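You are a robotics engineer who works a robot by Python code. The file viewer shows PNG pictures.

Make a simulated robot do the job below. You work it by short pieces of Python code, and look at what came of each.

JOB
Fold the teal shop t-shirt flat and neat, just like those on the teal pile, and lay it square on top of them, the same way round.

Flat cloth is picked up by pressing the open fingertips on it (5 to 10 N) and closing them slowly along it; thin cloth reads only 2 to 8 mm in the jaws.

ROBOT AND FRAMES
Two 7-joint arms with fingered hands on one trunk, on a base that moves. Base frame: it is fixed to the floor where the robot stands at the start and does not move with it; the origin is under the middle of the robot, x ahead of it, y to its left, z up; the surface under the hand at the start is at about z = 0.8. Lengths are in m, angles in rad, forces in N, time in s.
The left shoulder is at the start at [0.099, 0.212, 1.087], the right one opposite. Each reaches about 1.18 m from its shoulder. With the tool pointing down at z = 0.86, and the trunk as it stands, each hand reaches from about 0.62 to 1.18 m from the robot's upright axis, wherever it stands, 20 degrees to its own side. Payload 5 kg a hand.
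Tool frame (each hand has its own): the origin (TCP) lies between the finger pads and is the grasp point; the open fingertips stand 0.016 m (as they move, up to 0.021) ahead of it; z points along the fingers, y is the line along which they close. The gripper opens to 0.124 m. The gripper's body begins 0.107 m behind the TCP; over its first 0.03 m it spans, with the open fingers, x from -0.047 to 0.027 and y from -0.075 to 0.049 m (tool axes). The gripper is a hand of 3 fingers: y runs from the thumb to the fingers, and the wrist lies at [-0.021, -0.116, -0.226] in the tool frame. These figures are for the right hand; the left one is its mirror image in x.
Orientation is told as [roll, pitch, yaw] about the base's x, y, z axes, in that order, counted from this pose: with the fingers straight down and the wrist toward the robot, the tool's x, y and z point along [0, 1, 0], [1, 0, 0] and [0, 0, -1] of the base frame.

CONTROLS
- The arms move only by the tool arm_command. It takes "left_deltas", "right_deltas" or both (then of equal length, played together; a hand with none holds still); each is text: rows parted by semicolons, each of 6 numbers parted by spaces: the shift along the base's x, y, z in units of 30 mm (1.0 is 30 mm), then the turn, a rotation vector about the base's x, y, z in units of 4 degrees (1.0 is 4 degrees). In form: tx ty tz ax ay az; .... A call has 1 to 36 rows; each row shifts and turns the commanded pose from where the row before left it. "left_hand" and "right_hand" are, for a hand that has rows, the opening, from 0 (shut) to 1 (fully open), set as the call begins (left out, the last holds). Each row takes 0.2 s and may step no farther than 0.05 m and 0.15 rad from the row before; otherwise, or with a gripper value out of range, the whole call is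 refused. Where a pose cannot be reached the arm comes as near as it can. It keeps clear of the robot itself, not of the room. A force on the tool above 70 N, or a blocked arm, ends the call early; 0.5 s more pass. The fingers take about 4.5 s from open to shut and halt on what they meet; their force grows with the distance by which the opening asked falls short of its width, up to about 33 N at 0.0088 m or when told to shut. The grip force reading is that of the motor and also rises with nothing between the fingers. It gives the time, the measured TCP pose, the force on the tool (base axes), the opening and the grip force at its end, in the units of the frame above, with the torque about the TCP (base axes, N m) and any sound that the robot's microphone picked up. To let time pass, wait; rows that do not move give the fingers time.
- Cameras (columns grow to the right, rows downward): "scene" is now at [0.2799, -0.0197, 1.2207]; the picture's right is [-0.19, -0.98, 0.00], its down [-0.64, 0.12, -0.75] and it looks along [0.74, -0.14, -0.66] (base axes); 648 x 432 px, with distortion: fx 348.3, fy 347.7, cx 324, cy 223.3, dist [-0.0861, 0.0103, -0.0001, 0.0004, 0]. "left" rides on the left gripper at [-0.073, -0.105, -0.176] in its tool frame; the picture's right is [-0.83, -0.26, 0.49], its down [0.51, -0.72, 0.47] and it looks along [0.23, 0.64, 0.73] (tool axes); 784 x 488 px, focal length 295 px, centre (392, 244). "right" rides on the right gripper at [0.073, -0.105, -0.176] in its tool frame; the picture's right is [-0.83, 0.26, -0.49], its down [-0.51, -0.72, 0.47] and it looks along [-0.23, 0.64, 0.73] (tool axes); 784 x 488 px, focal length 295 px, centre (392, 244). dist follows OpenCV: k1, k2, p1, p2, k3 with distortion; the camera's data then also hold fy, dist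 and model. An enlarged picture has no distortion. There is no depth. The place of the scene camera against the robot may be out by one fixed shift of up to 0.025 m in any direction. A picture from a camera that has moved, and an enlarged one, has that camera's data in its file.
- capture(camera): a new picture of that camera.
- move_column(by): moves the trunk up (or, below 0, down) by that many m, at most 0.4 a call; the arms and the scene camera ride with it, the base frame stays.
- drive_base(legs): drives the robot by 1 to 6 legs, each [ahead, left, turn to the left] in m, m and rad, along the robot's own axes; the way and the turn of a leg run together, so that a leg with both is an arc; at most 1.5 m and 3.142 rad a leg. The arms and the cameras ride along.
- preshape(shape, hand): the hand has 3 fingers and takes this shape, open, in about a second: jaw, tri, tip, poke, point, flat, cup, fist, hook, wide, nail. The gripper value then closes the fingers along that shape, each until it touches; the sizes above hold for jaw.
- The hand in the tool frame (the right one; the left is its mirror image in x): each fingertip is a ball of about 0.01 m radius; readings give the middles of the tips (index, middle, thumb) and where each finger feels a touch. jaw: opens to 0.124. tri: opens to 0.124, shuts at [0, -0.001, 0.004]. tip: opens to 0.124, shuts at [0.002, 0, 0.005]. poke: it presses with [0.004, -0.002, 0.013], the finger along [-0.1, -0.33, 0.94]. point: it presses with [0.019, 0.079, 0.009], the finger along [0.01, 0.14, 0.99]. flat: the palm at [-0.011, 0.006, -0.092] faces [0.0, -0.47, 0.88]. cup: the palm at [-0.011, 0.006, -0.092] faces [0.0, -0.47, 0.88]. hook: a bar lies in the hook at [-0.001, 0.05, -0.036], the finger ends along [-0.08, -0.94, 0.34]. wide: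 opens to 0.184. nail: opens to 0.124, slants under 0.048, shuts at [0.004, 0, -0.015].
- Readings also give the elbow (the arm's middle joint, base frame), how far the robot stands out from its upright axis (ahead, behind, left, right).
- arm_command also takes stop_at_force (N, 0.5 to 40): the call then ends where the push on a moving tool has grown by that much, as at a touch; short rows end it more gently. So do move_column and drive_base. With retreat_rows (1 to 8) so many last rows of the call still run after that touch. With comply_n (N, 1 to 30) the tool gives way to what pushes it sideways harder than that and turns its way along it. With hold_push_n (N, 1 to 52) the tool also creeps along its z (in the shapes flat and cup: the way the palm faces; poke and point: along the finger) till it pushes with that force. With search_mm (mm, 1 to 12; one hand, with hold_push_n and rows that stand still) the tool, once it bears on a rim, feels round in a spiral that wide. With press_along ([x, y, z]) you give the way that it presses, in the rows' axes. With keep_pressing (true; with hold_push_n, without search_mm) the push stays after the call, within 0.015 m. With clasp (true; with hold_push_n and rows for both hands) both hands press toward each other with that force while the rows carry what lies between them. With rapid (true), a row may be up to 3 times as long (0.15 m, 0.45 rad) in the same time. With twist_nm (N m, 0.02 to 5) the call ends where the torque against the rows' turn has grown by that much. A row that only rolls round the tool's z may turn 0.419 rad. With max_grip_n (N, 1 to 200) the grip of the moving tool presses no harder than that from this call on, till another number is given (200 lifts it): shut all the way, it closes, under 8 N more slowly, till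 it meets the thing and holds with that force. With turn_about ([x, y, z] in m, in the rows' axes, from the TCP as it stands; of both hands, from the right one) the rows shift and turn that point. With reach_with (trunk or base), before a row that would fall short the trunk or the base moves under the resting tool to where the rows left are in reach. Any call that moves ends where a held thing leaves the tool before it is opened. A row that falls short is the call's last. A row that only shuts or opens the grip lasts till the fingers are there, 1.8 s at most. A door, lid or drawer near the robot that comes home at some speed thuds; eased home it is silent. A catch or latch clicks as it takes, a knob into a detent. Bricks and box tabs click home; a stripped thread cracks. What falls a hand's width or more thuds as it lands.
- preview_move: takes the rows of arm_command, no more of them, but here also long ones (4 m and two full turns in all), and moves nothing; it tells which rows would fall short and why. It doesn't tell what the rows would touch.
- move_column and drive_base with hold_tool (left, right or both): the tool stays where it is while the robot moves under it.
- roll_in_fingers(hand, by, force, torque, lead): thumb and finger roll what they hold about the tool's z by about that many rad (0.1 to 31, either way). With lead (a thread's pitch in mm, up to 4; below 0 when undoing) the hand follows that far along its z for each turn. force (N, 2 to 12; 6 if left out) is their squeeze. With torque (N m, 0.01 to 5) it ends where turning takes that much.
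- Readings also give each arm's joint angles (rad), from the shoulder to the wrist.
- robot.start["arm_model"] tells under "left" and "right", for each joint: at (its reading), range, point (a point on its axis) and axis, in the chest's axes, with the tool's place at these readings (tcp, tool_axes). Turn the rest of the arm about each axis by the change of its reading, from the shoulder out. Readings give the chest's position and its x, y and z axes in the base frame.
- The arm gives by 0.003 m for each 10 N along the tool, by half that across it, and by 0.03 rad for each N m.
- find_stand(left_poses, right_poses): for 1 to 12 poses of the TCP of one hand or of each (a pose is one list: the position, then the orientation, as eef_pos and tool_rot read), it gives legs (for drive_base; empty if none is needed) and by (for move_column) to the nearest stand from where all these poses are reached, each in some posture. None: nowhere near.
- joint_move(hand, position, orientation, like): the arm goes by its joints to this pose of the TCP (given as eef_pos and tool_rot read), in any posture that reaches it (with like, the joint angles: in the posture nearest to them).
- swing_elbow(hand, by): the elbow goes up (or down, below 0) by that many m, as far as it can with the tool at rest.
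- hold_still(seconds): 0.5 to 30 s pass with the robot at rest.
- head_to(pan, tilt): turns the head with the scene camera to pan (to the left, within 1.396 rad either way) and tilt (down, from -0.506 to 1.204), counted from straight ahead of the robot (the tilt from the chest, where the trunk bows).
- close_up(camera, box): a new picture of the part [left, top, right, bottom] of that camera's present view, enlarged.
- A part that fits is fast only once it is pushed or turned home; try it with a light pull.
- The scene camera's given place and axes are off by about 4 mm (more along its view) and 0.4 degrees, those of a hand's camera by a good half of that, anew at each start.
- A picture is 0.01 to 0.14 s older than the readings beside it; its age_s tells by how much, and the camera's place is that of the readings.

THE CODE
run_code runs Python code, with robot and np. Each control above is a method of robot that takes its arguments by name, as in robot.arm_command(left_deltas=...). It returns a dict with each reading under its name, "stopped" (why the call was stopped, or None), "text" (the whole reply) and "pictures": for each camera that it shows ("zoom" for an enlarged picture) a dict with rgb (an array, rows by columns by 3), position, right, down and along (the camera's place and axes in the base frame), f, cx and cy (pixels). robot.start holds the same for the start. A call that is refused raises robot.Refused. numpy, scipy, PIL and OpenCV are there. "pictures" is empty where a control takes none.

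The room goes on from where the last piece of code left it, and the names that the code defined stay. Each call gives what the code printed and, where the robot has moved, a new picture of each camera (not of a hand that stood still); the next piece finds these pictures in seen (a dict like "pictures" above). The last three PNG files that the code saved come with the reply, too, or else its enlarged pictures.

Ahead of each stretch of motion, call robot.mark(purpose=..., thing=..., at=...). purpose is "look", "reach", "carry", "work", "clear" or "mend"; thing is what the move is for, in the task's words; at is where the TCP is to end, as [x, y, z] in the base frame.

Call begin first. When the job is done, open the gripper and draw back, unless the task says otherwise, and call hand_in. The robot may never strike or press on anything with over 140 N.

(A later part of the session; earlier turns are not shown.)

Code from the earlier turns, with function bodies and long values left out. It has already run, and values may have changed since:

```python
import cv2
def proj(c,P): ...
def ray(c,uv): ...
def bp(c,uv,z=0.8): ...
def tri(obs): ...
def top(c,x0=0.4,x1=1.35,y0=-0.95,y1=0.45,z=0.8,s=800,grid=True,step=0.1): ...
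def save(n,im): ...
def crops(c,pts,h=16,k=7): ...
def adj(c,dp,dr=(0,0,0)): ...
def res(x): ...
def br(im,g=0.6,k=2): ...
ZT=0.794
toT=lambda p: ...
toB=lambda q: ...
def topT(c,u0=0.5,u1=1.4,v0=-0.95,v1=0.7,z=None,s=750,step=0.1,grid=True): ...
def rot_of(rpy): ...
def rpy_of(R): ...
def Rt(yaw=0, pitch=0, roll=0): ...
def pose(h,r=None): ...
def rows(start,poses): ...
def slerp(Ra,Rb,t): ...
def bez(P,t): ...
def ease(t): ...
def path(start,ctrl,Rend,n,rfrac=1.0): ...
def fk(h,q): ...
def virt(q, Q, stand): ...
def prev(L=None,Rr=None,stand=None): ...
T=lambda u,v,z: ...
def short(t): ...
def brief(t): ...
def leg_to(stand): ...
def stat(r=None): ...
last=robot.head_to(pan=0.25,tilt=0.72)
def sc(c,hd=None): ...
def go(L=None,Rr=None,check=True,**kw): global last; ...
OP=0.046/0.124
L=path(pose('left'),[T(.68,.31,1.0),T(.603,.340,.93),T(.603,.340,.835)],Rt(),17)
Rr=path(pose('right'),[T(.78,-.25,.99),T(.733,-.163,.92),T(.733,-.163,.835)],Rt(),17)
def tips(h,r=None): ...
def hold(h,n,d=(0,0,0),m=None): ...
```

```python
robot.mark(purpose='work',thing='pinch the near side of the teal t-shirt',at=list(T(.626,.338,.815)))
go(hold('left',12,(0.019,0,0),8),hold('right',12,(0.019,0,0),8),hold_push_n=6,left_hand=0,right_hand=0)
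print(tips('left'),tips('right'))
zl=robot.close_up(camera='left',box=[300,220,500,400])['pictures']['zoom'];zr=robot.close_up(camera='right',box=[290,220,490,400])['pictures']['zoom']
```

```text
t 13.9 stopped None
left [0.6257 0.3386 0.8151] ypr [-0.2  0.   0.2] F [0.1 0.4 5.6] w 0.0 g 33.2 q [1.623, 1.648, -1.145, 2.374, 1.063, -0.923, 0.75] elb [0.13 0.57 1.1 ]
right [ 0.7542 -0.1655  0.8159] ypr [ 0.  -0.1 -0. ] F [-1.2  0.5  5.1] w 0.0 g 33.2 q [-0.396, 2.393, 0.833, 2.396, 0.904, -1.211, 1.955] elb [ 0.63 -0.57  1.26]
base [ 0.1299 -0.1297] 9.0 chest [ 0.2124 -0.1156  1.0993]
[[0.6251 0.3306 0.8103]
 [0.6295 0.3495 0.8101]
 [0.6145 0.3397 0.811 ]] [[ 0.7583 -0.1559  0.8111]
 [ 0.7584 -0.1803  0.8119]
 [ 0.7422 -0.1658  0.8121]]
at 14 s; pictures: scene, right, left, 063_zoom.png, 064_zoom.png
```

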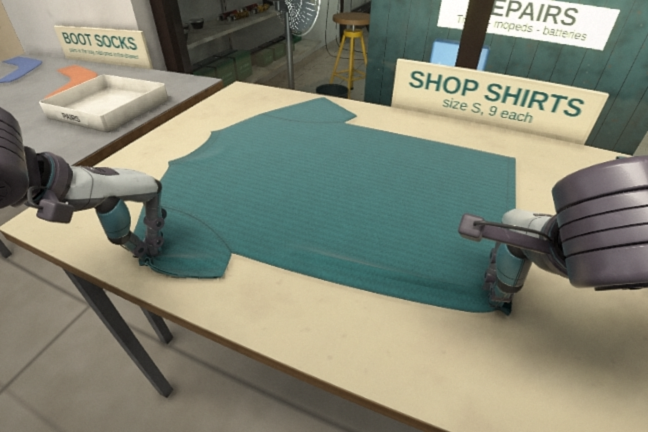

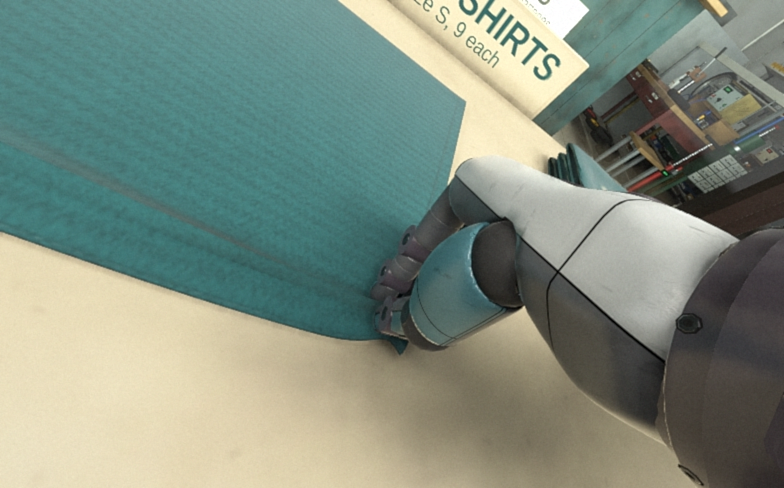

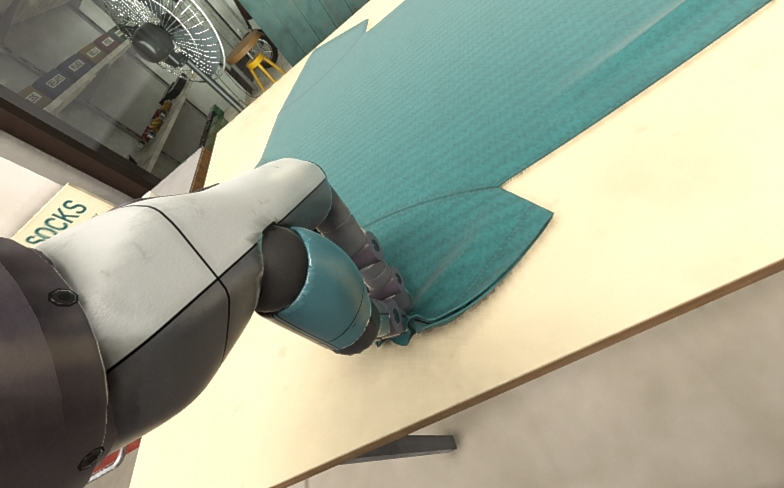

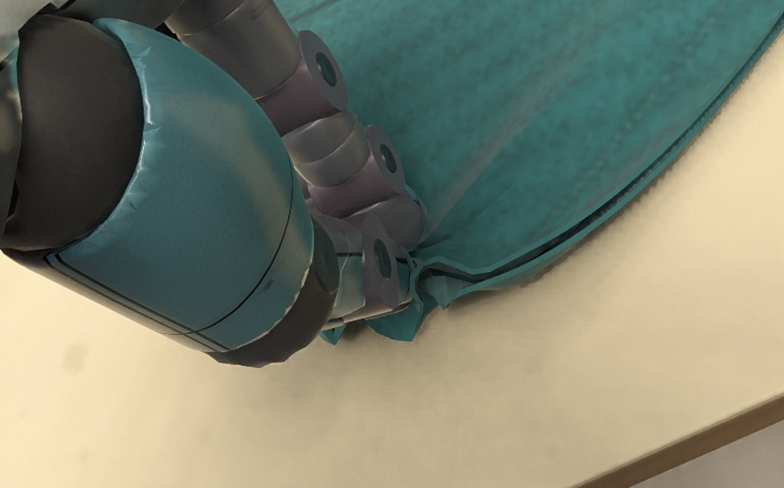

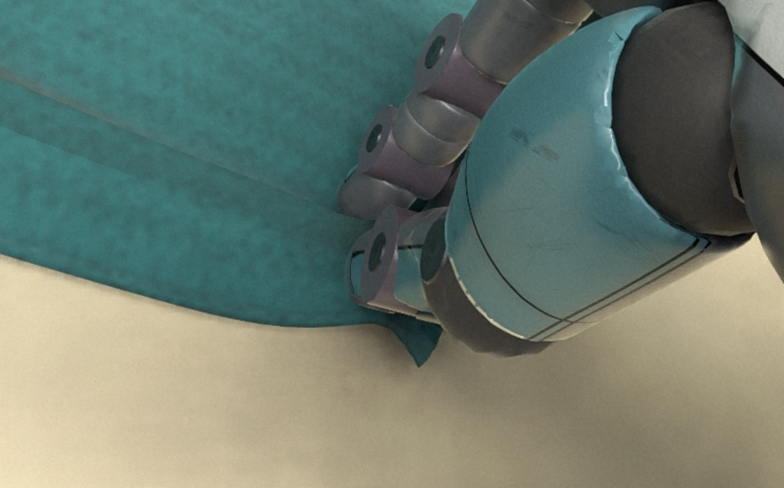

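```python
def view(n='a.png',z=None,**k):
    save(n,topT(sc(robot.capture(camera='scene')['pictures']['scene']),z=z or ZT+.003,**{**dict(u0=0.5,u1=1.4,v0=-0.45,v1=0.7,s=1000,step=0.05),**k}))
view()
```

```text
at 14 s; pictures: a.png
```

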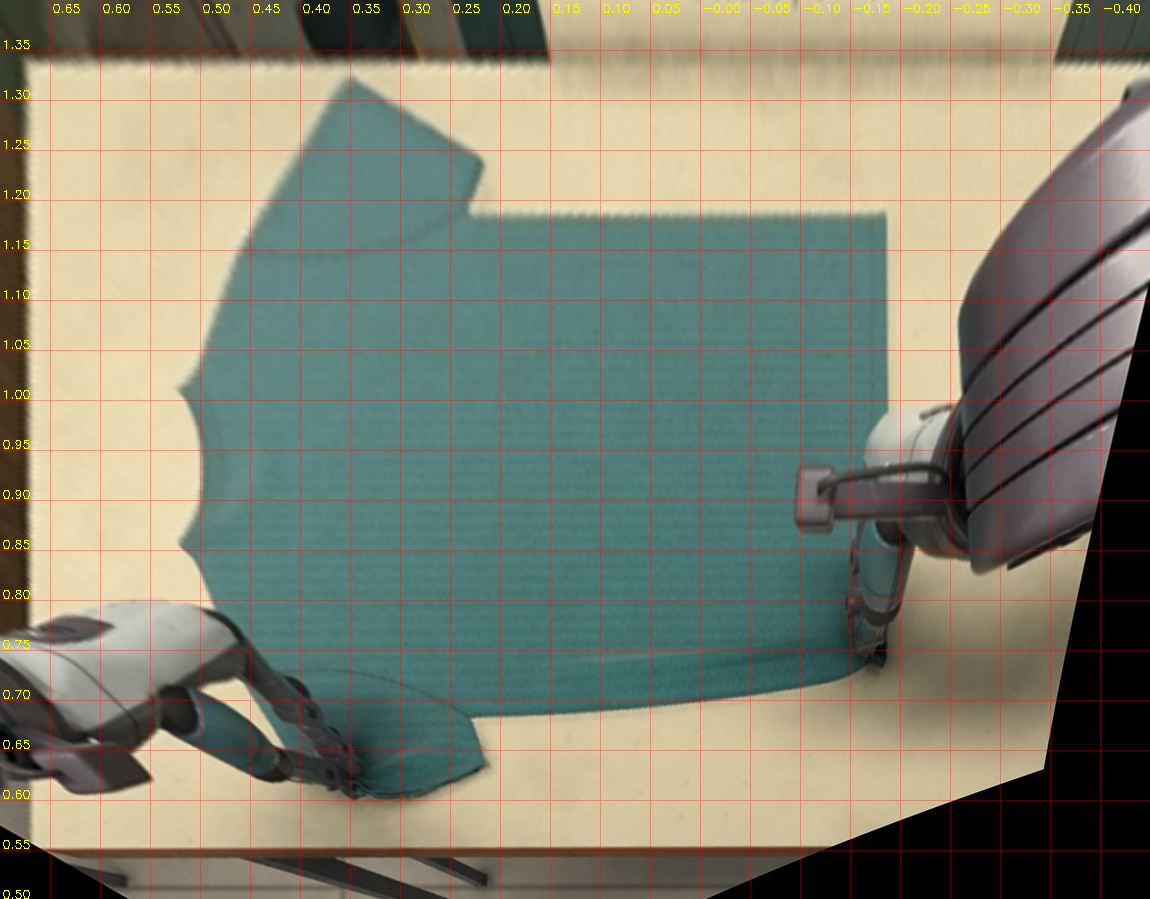

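```python
def arc(c0,c1,hinge,apex,pitch0,pitch1,th0,th1,n,yaw=0,ax=0,roll=0):
    # c0, c1: start and end of the pinch point in table axes; half ellipse over the hinge along axis ax
    out=[]
    c0=np.array(c0,float);c1=np.array(c1,float)
    for i in range(1,n+1):
        th=np.radians(th0+(th1-th0)*ease(i/n));s=th/np.pi
        p=c0*(1-s)+c1*s
        r=(c0[ax]-hinge) if th<np.pi/2 else (hinge-c1[ax])
        p[ax]=hinge+r*np.cos(th);p[2]+=apex*np.sin(th)
        R=Rt(yaw,pitch0+(pitch1-pitch0)*s**1.5,roll)
        out.append((toB(p)-R[:,2]*0.004,R))
    return out
cL0=(0.6257,0.3386,0.811);cR0=(0.7542,-0.1655,0.812)
cL1=(0.968,0.338,0.822);cR1=(0.841,-0.1655,0.822)
robot.mark(purpose='work',thing='fold the near side of the teal t-shirt over',at=list(T(*cL1)))
go(arc(cL0,cL1,0.795,0.155,0,40,0,100,12),arc(cR0,cR1,0.795,0.036,0,40,0,100,12))
view()
```

```text
t 17.9 stopped None
left [0.8261 0.3388 0.9712] ypr [ 0.2 16.7  0.1] F [-0.1 -0.3 -0.2] w 0.0 g 32.6 q [1.977, 1.014, -0.979, 1.724, 1.337, -1.669, 0.466] elb [0.41 0.52 1.05]
right [ 0.8041 -0.1658  0.854 ] ypr [ 0.  16.6  0. ] F [-0.1  0.3  0.4] w 0.0 g 32.8 q [-0.344, 2.398, 0.881, 2.117, 1.438, -1.086, 1.496] elb [ 0.62 -0.57  1.28]
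base [ 0.1299 -0.1298] 9.0 chest [ 0.2132 -0.1154  1.0996]
at 18 s; pictures: scene, right, left, a.png
```

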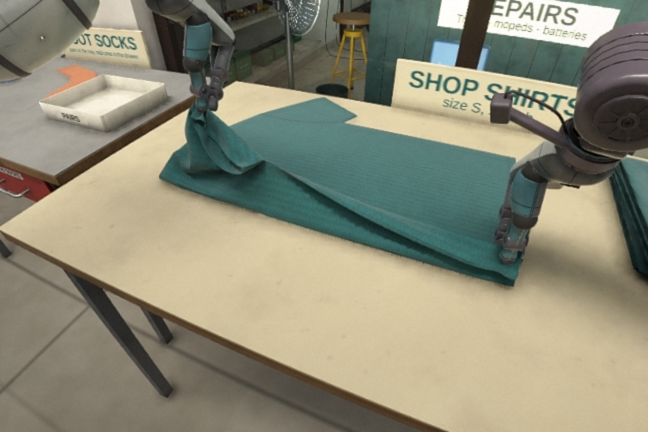

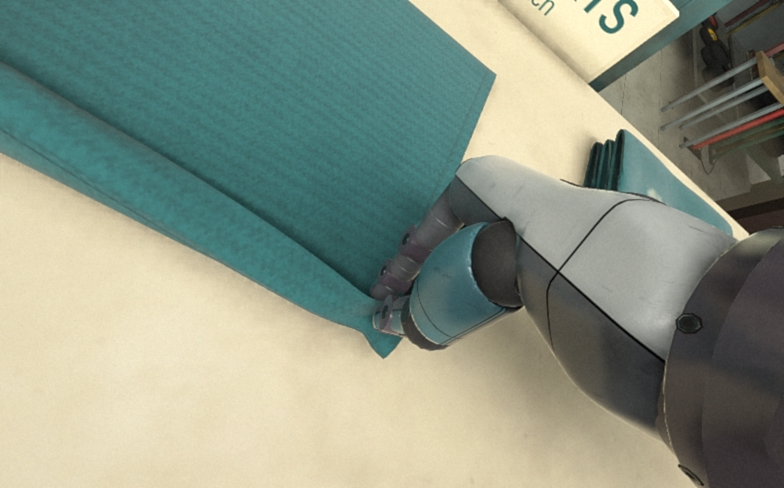

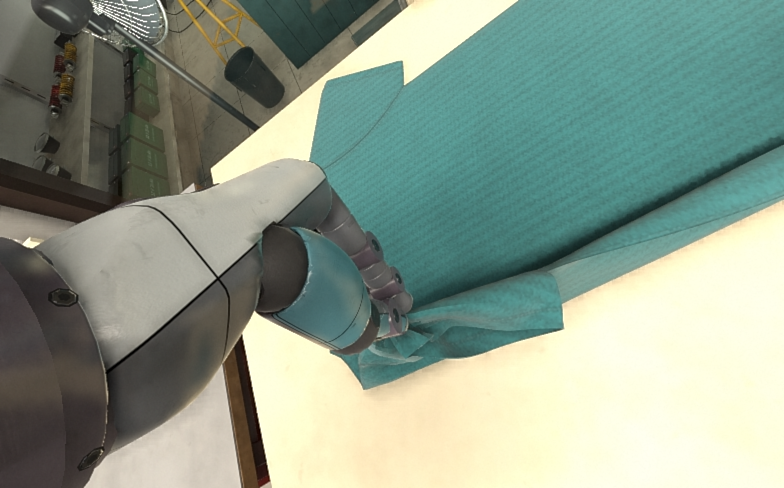

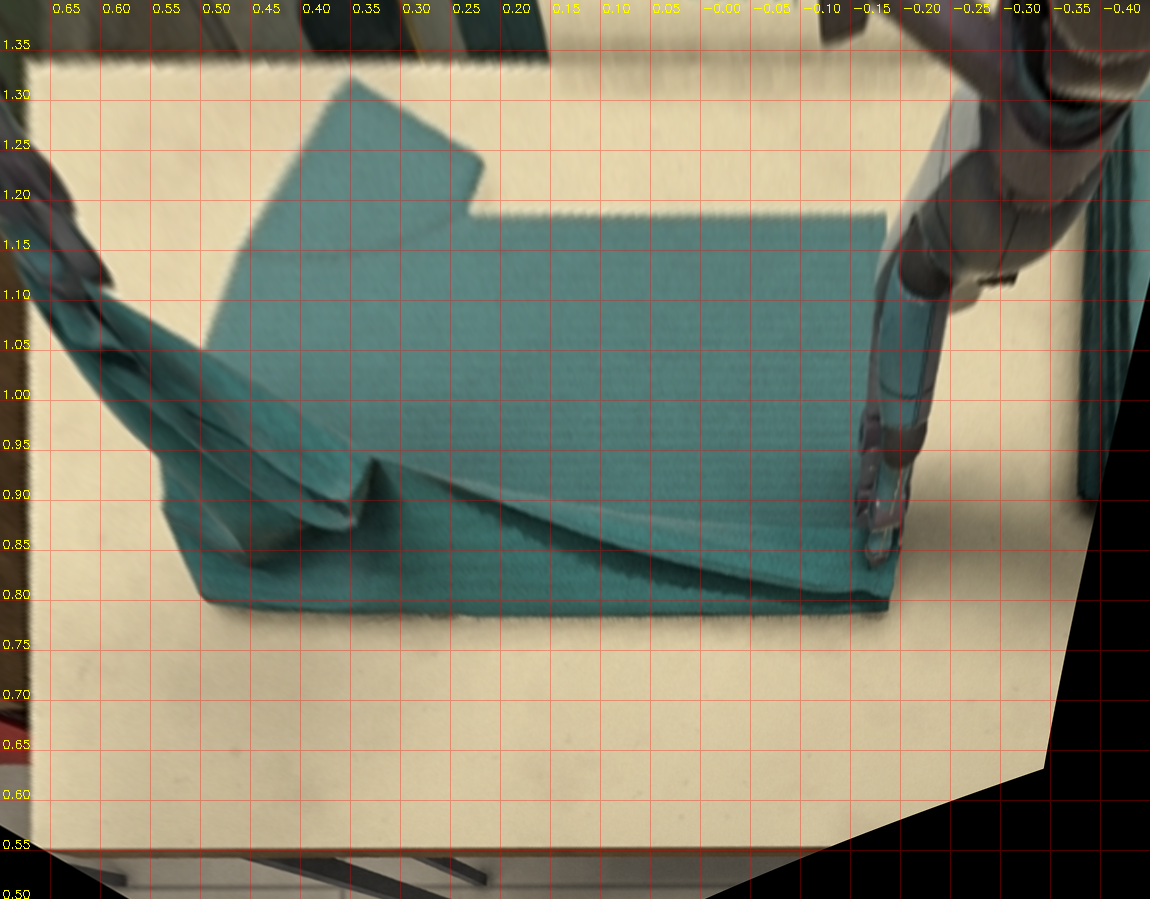

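```python
go(arc(cL0,cL1,0.795,0.145,0,40,100,180,11),arc(cR0,cR1,0.795,0.034,0,40,100,180,11))
view()
zs=robot.close_up(camera='scene',box=[330,150,600,330])
```

```text
t 21.0 stopped None
left [0.9702 0.3377 0.825 ] ypr [-0.3 39.9 -0.1] F [ 0.4 -0.1  0.2] w 0.0 g 33.4 q [2.033, 0.525, -1.182, 0.833, 1.264, -1.744, 0.101] elb [0.59 0.37 1.03]
right [ 0.8437 -0.1649  0.8256] ypr [ 0.2 40.2  0.2] F [0.2 0.2 0.4] w 0.0 g 33.3 q [-0.564, 2.461, 1.012, 1.728, 1.876, -1.251, 1.058] elb [ 0.67 -0.54  1.21]
base [ 0.13   -0.1298] 9.0 chest [ 0.2132 -0.1155  1.0988]
at 21 s; pictures: scene, right, left, a.png
```

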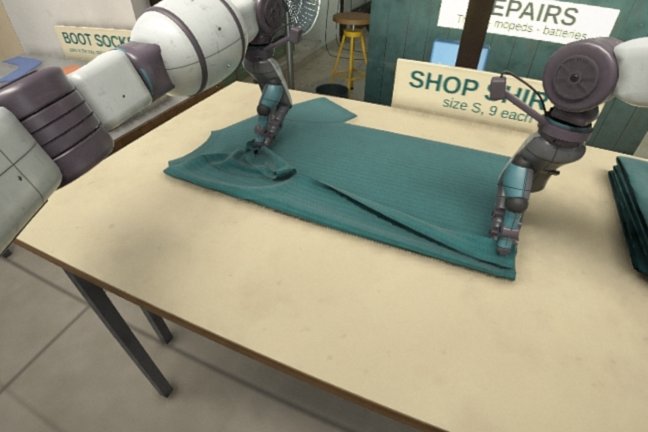

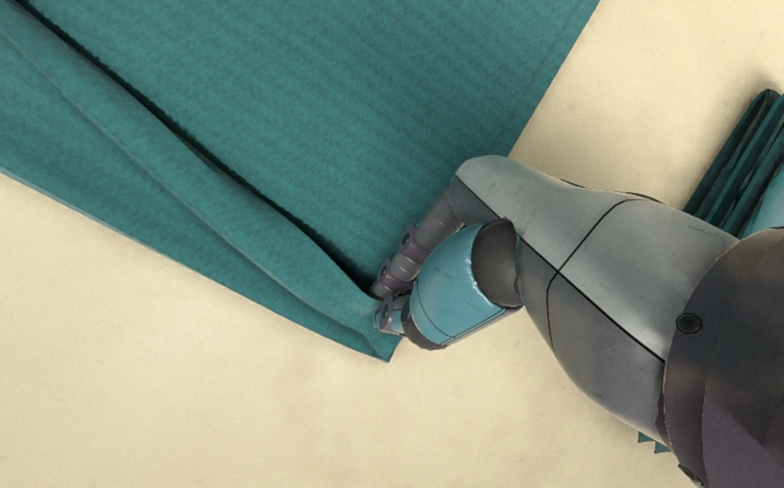

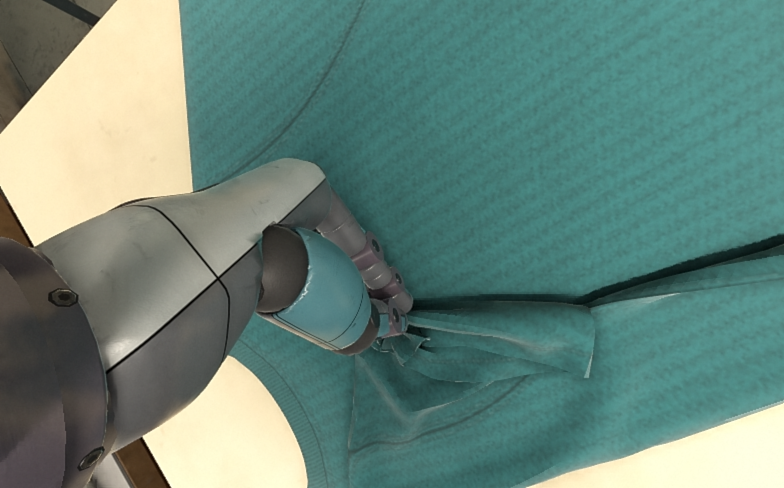

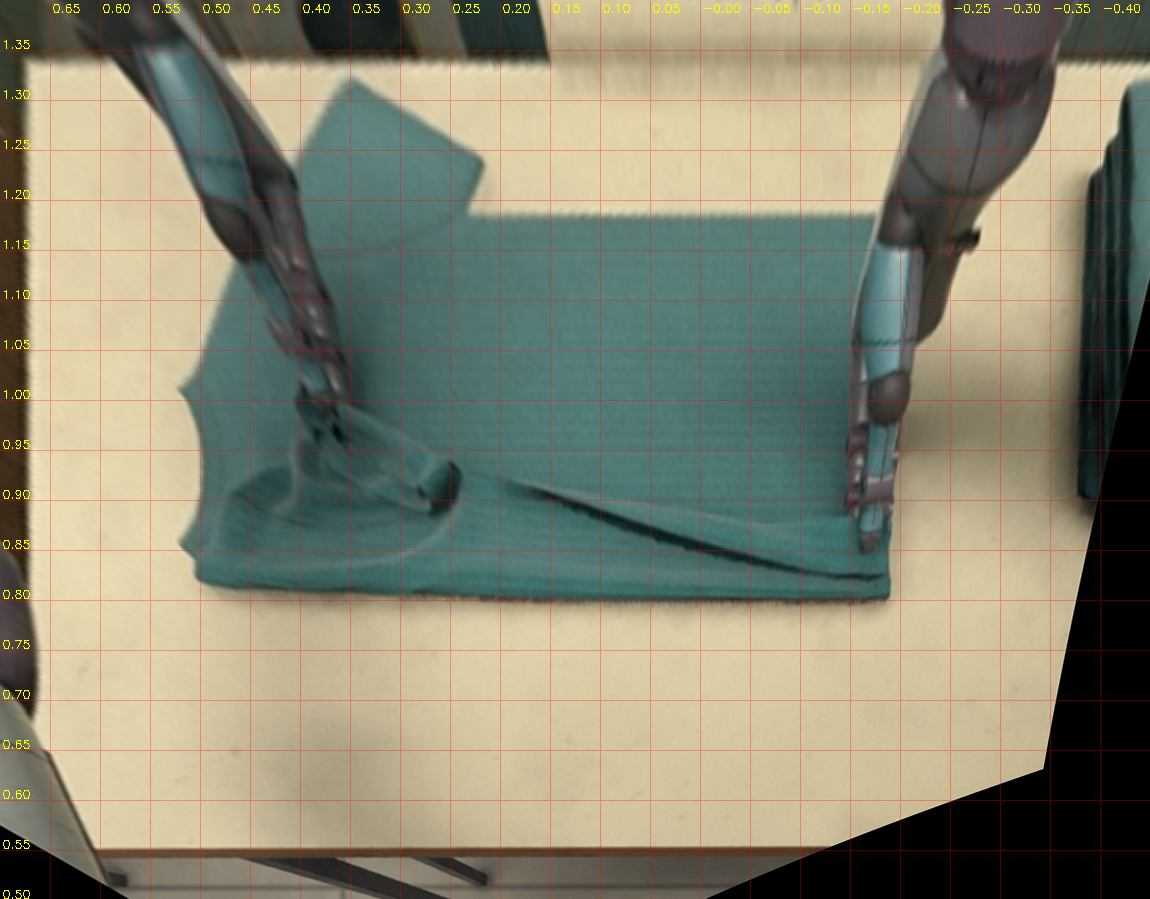

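```python
def zoom(n,cam,box,g=0.7,k=1.5):
    z=robot.close_up(camera=cam,box=box)['pictures']['zoom'];save(n,br(z['rgb'],g,k));return z
zoom('a.png','scene',[160,110,340,230]);zoom('b.png','left',[320,250,660,470]);zoom('c.png','scene',[330,160,560,310]);
```

```text
at 21 s; pictures: a.png, b.png, c.png
```

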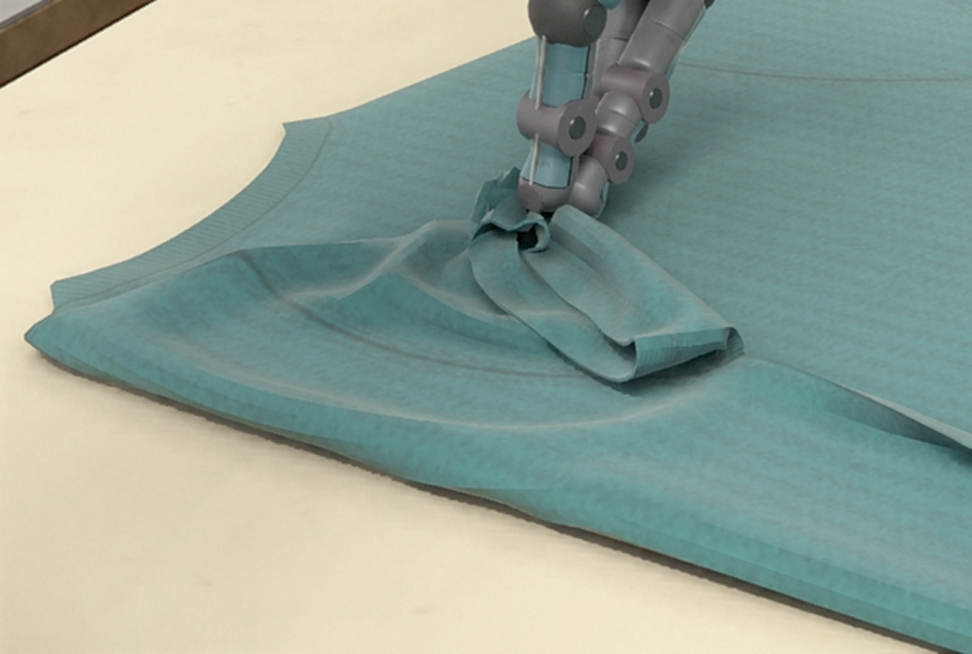

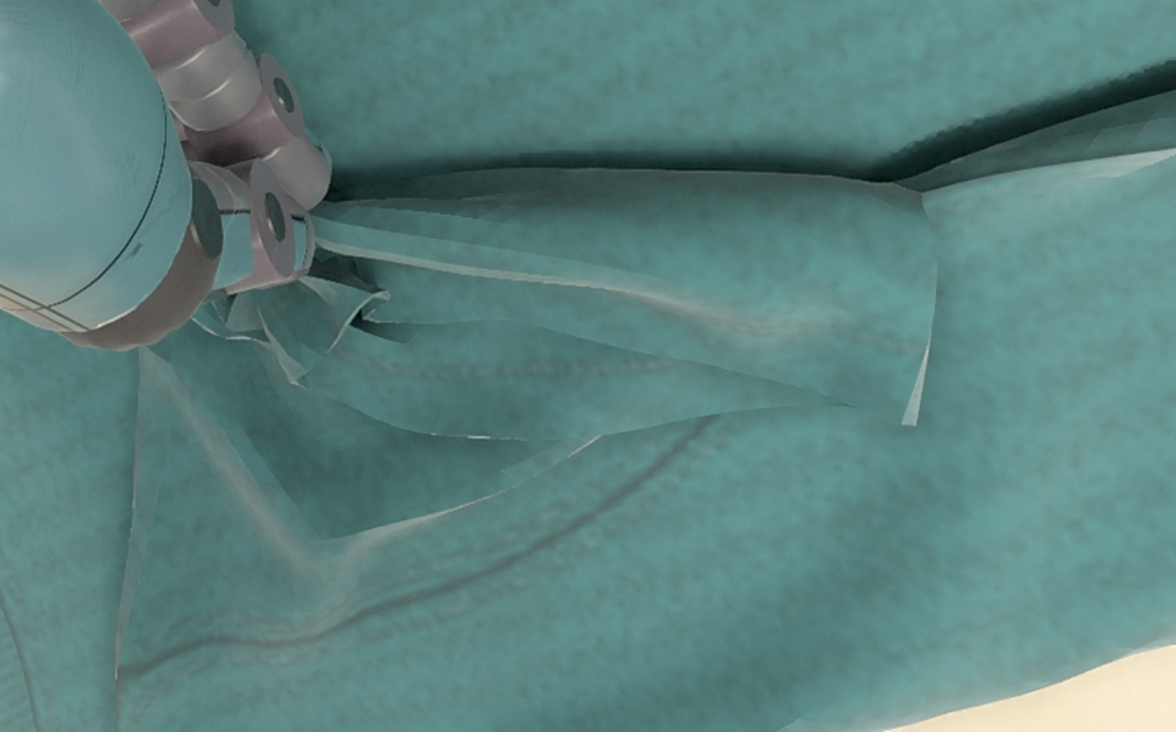

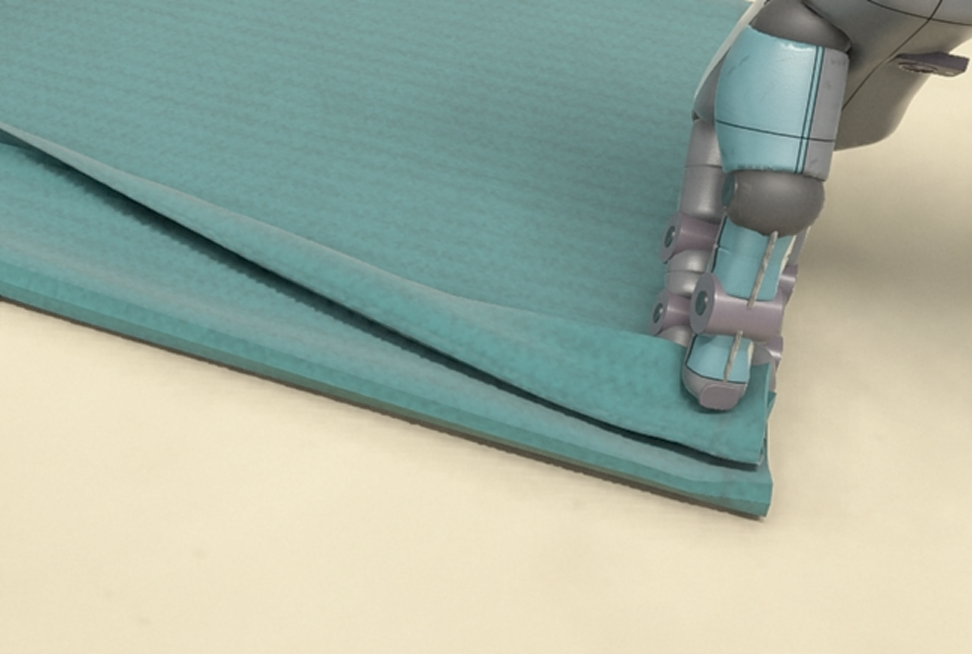

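```python
def lin(h,q,R,n,still=0,start=None):
    p0,Ra=start or pose(h)
    o=[(p0+(np.asarray(q)-p0)*i/n,slerp(Ra,R,i/n)) for i in range(1,n+1)]
    return o+[o[-1]]*still
robot.mark(purpose='clear',thing='near side of the teal t-shirt',at=list(T(.985,.338,.828)))
go(lin('left',T(.985,.338,.828),Rt(0,10),9),lin('right',T(.869,-.165,.827),Rt(0,10),9),left_hand=OP,right_hand=OP)
zoom('a.png','scene',[160,110,340,230]);view('b.png');zoom('c.png','scene',[330,160,560,310]);
```

```text
t 23.4 stopped None
left [0.9855 0.3389 0.8279] ypr [ 0.1 10.   0.2] F [-0.3  0.1 -0.1] w 0.0456 g 0.1 q [1.883, 0.794, -1.077, 1.358, 1.141, -1.326, 0.328] elb [0.49 0.47 0.99]
right [ 0.8692 -0.1652  0.8271] ypr [-0.   9.7 -0.2] F [-0.   0.1  0.3] w 0.0468 g 0.0 q [-0.447, 2.41, 0.911, 2.026, 1.251, -1.065, 1.525] elb [ 0.64 -0.56  1.24]
base [ 0.1299 -0.1298] 9.0 chest [ 0.2132 -0.1156  1.0988]
at 23 s; pictures: scene, right, left, a.png, b.png, c.png
```

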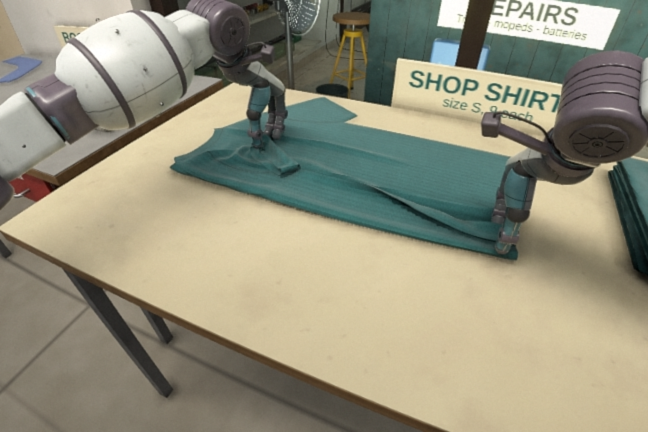

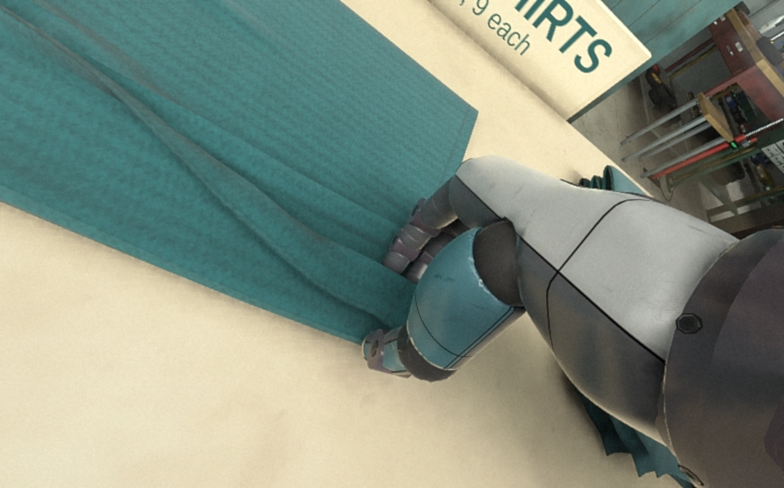

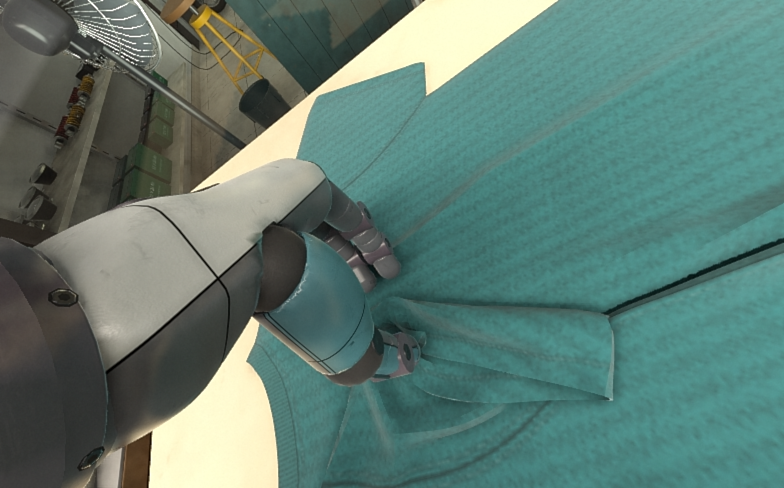

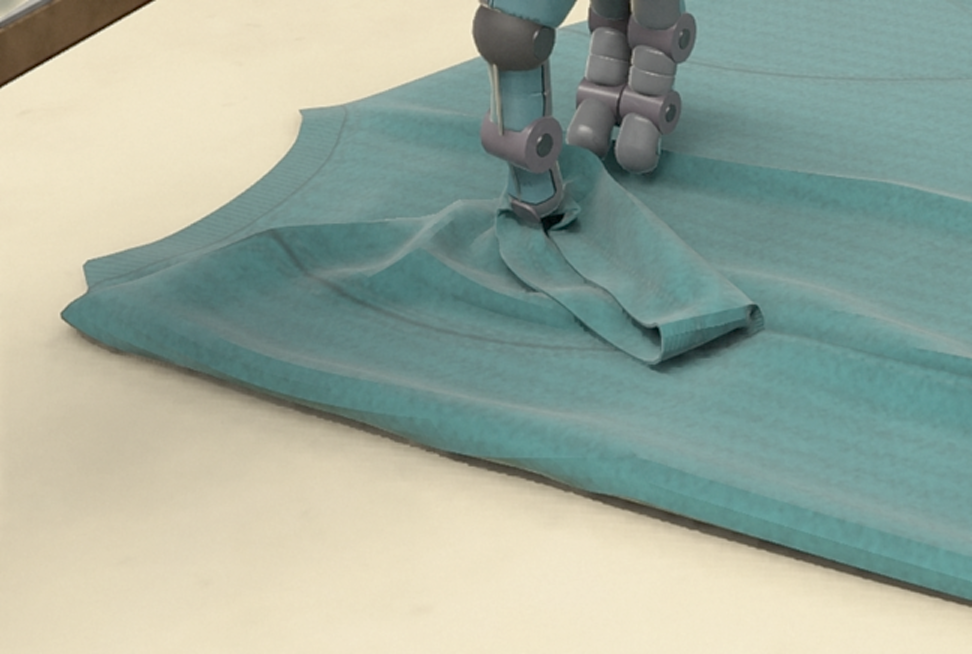

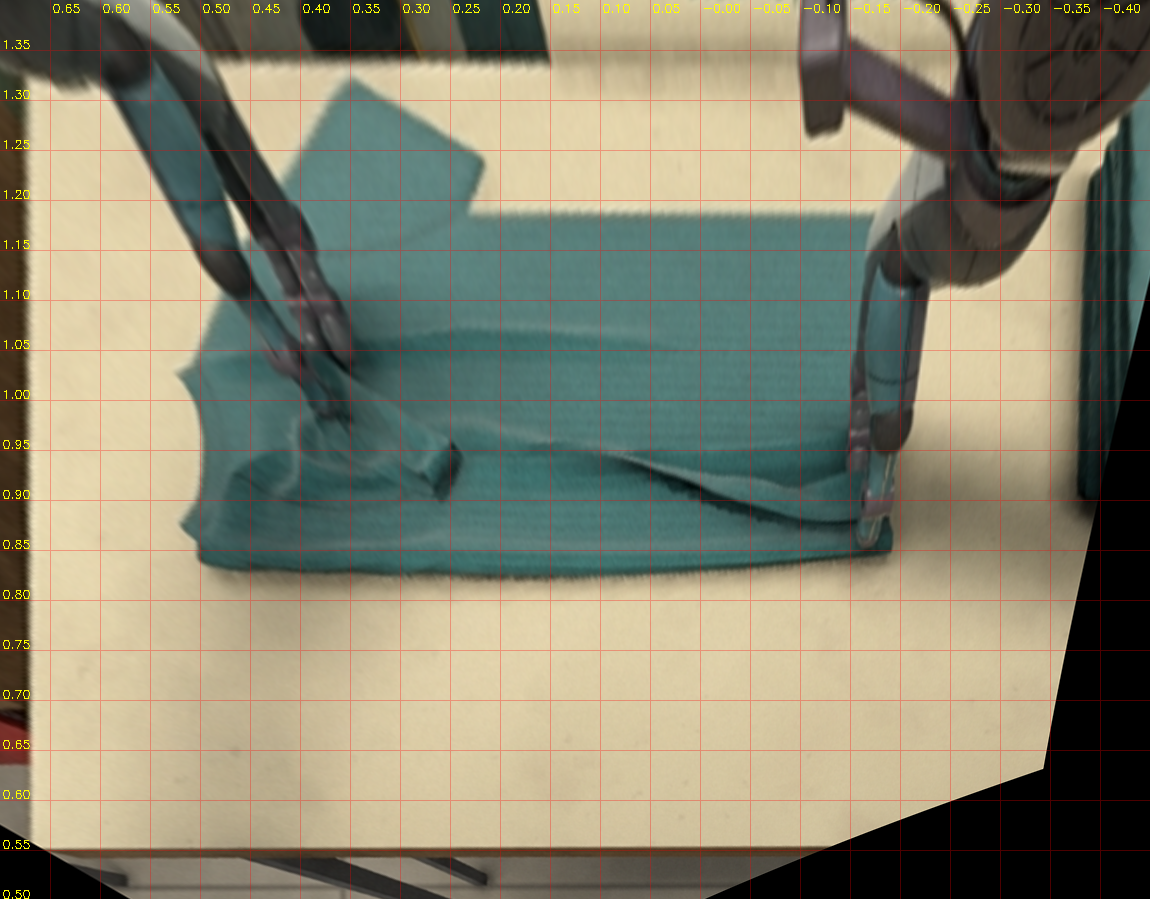

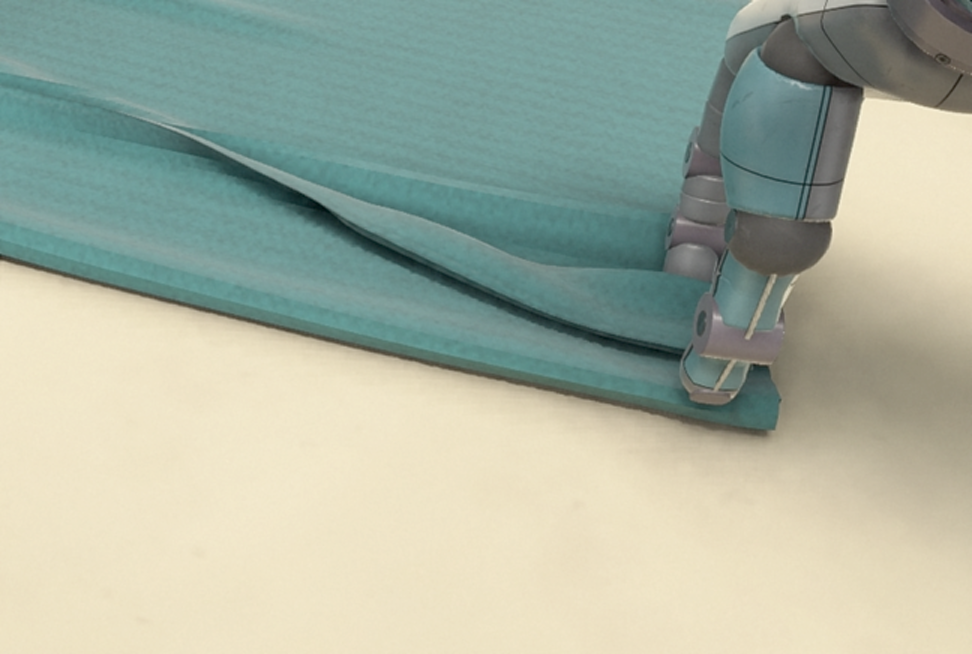

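```python
robot.mark(purpose='clear',thing='near side of the teal t-shirt',at=list(T(.975,.338,.87)))
go(lin('left',T(.975,.338,.872),Rt(0,5),4),lin('right',T(.865,-.165,.872),Rt(0,5),4))
zoom('a.png','scene',[160,110,340,230]);view('b.png');zoom('c.png','scene',[330,160,560,310]);
```

```text
t 24.8 stopped None
left [0.9747 0.3377 0.8718] ypr [ 0.   5.  -0.4] F [-0.1  0.2 -0.1] w 0.0456 g 0.0 q [1.897, 0.857, -1.056, 1.466, 1.143, -1.3, 0.375] elb [0.47 0.48 1.  ]
right [ 0.8644 -0.1653  0.8717] ypr [0.  5.2 0.3] F [ 0.1 -0.4  0.1] w 0.0468 g 0.1 q [-0.372, 2.386, 0.922, 2.089, 1.22, -1.096, 1.567] elb [ 0.63 -0.58  1.27]
base [ 0.1299 -0.1298] 9.0 chest [ 0.2132 -0.1156  1.0987]
at 25 s; pictures: scene, right, left, a.png, b.png, c.png
```

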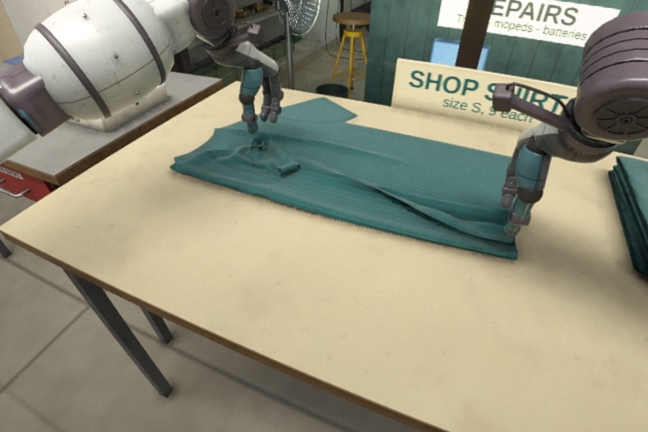

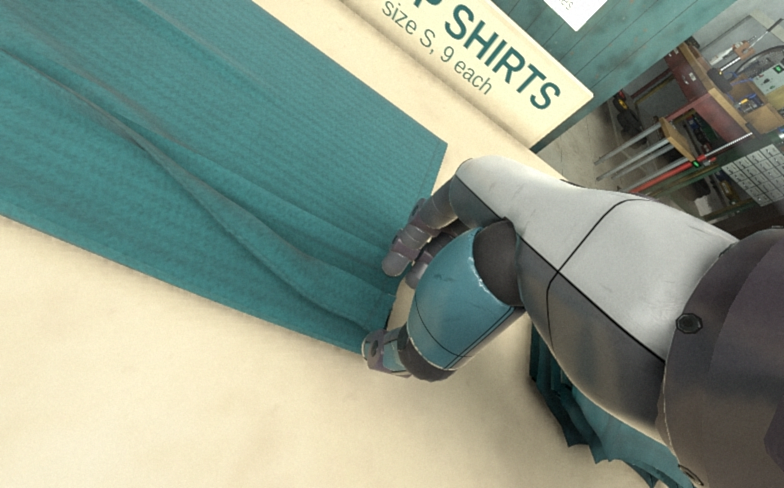

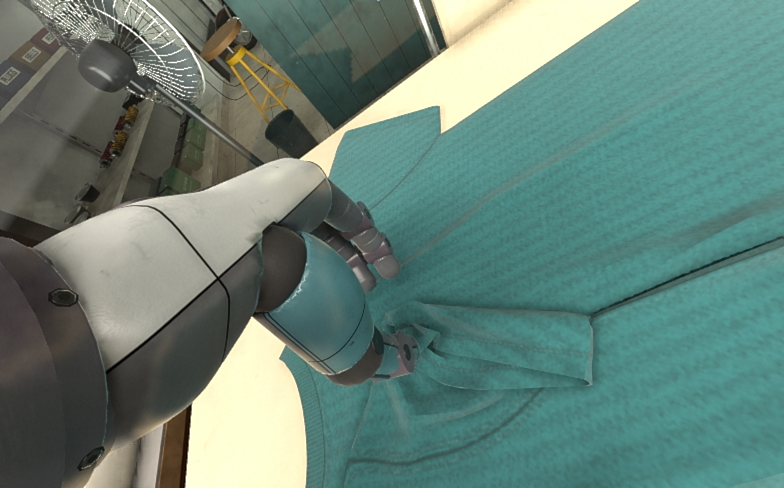

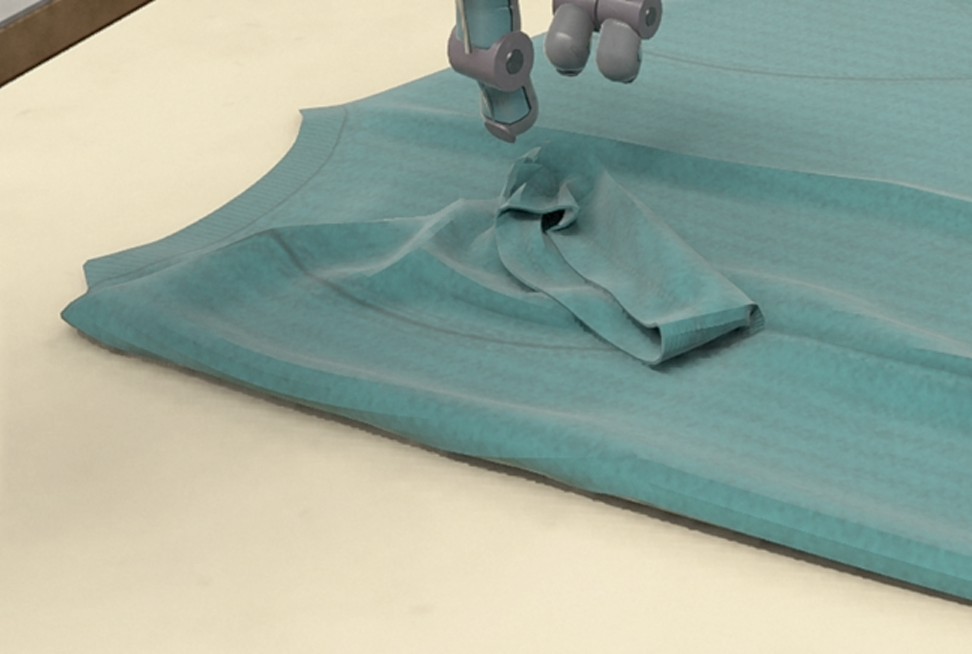

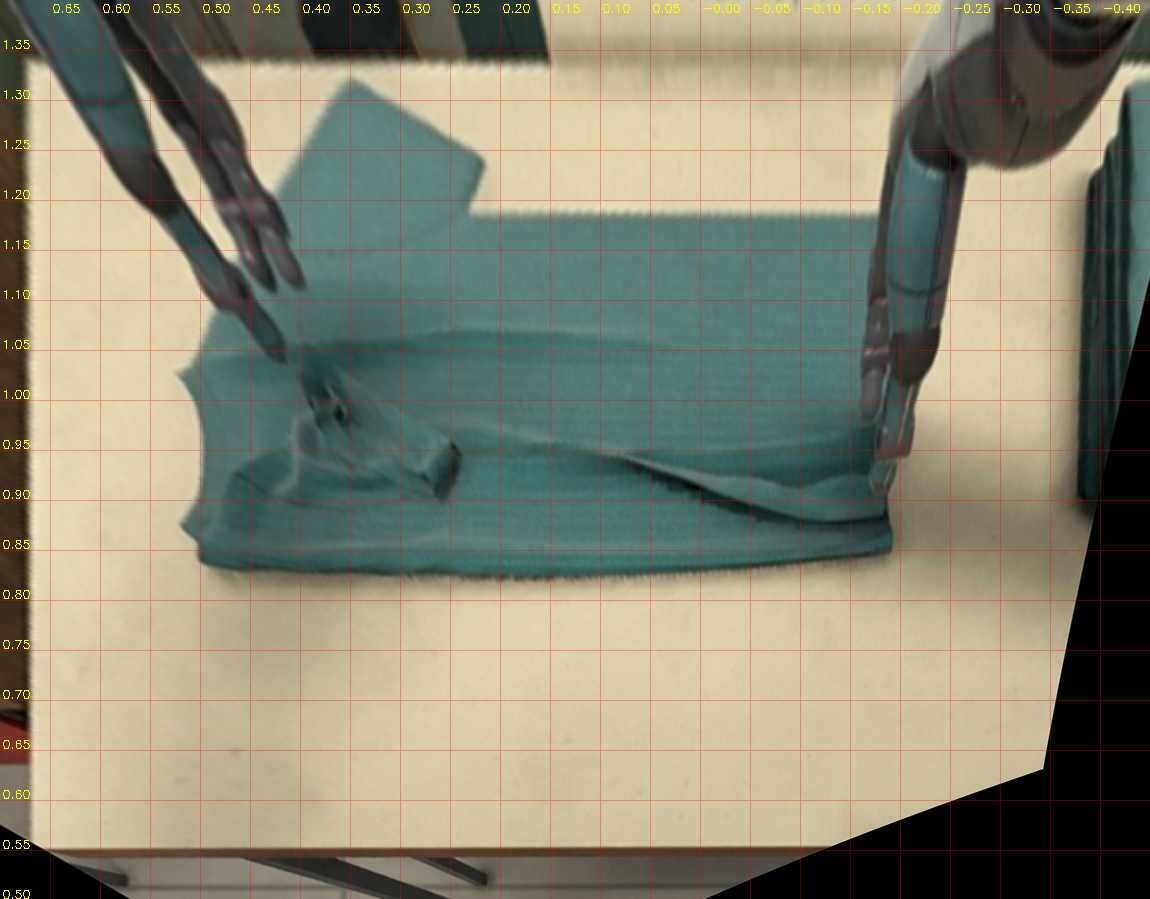

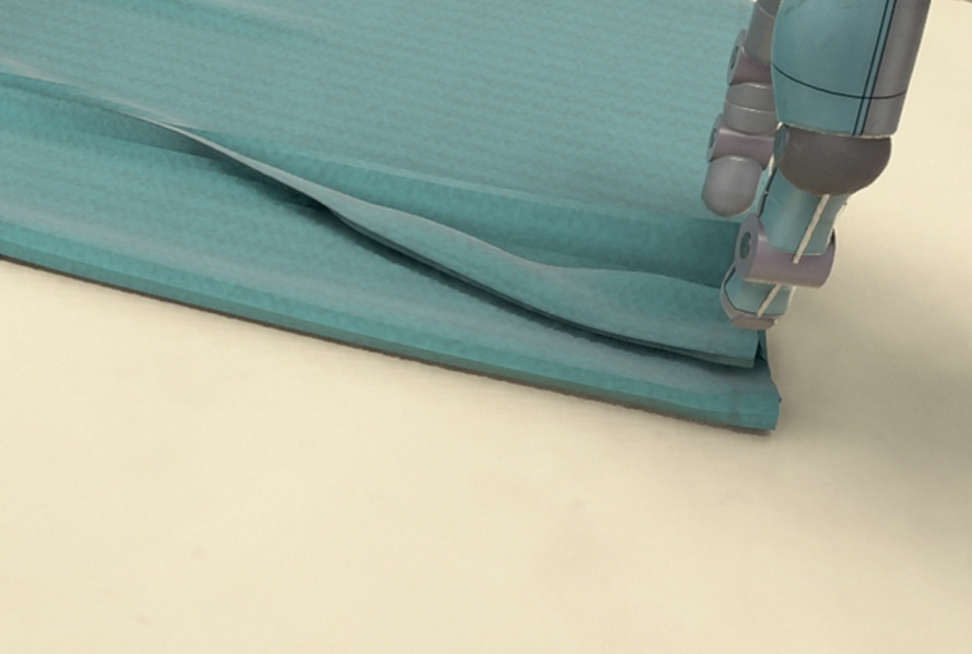

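```python
def enh(im,g=1.0):
    lab=cv2.cvtColor(im,cv2.COLOR_RGB2LAB);lab[...,0]=cv2.createCLAHE(3.0,(3,3)).apply(lab[...,0]);return cv2.cvtColor(lab,cv2.COLOR_LAB2RGB)
def zoom(n,cam,box,k=1.5):
    z=robot.close_up(camera=cam,box=box)['pictures']['zoom'];save(n,cv2.resize(enh(z['rgb']),None,fx=k,fy=k,interpolation=cv2.INTER_CUBIC));return sc(z) if cam=='scene' else z
zl=zoom('a.png','left',[320,270,640,469]);zr=zoom('b.png','right',[200,190,460,352]);zs=zoom('c.png','scene',[205,120,313,192],2)
```

```text
at 25 s; pictures: a.png, b.png, c.png
```

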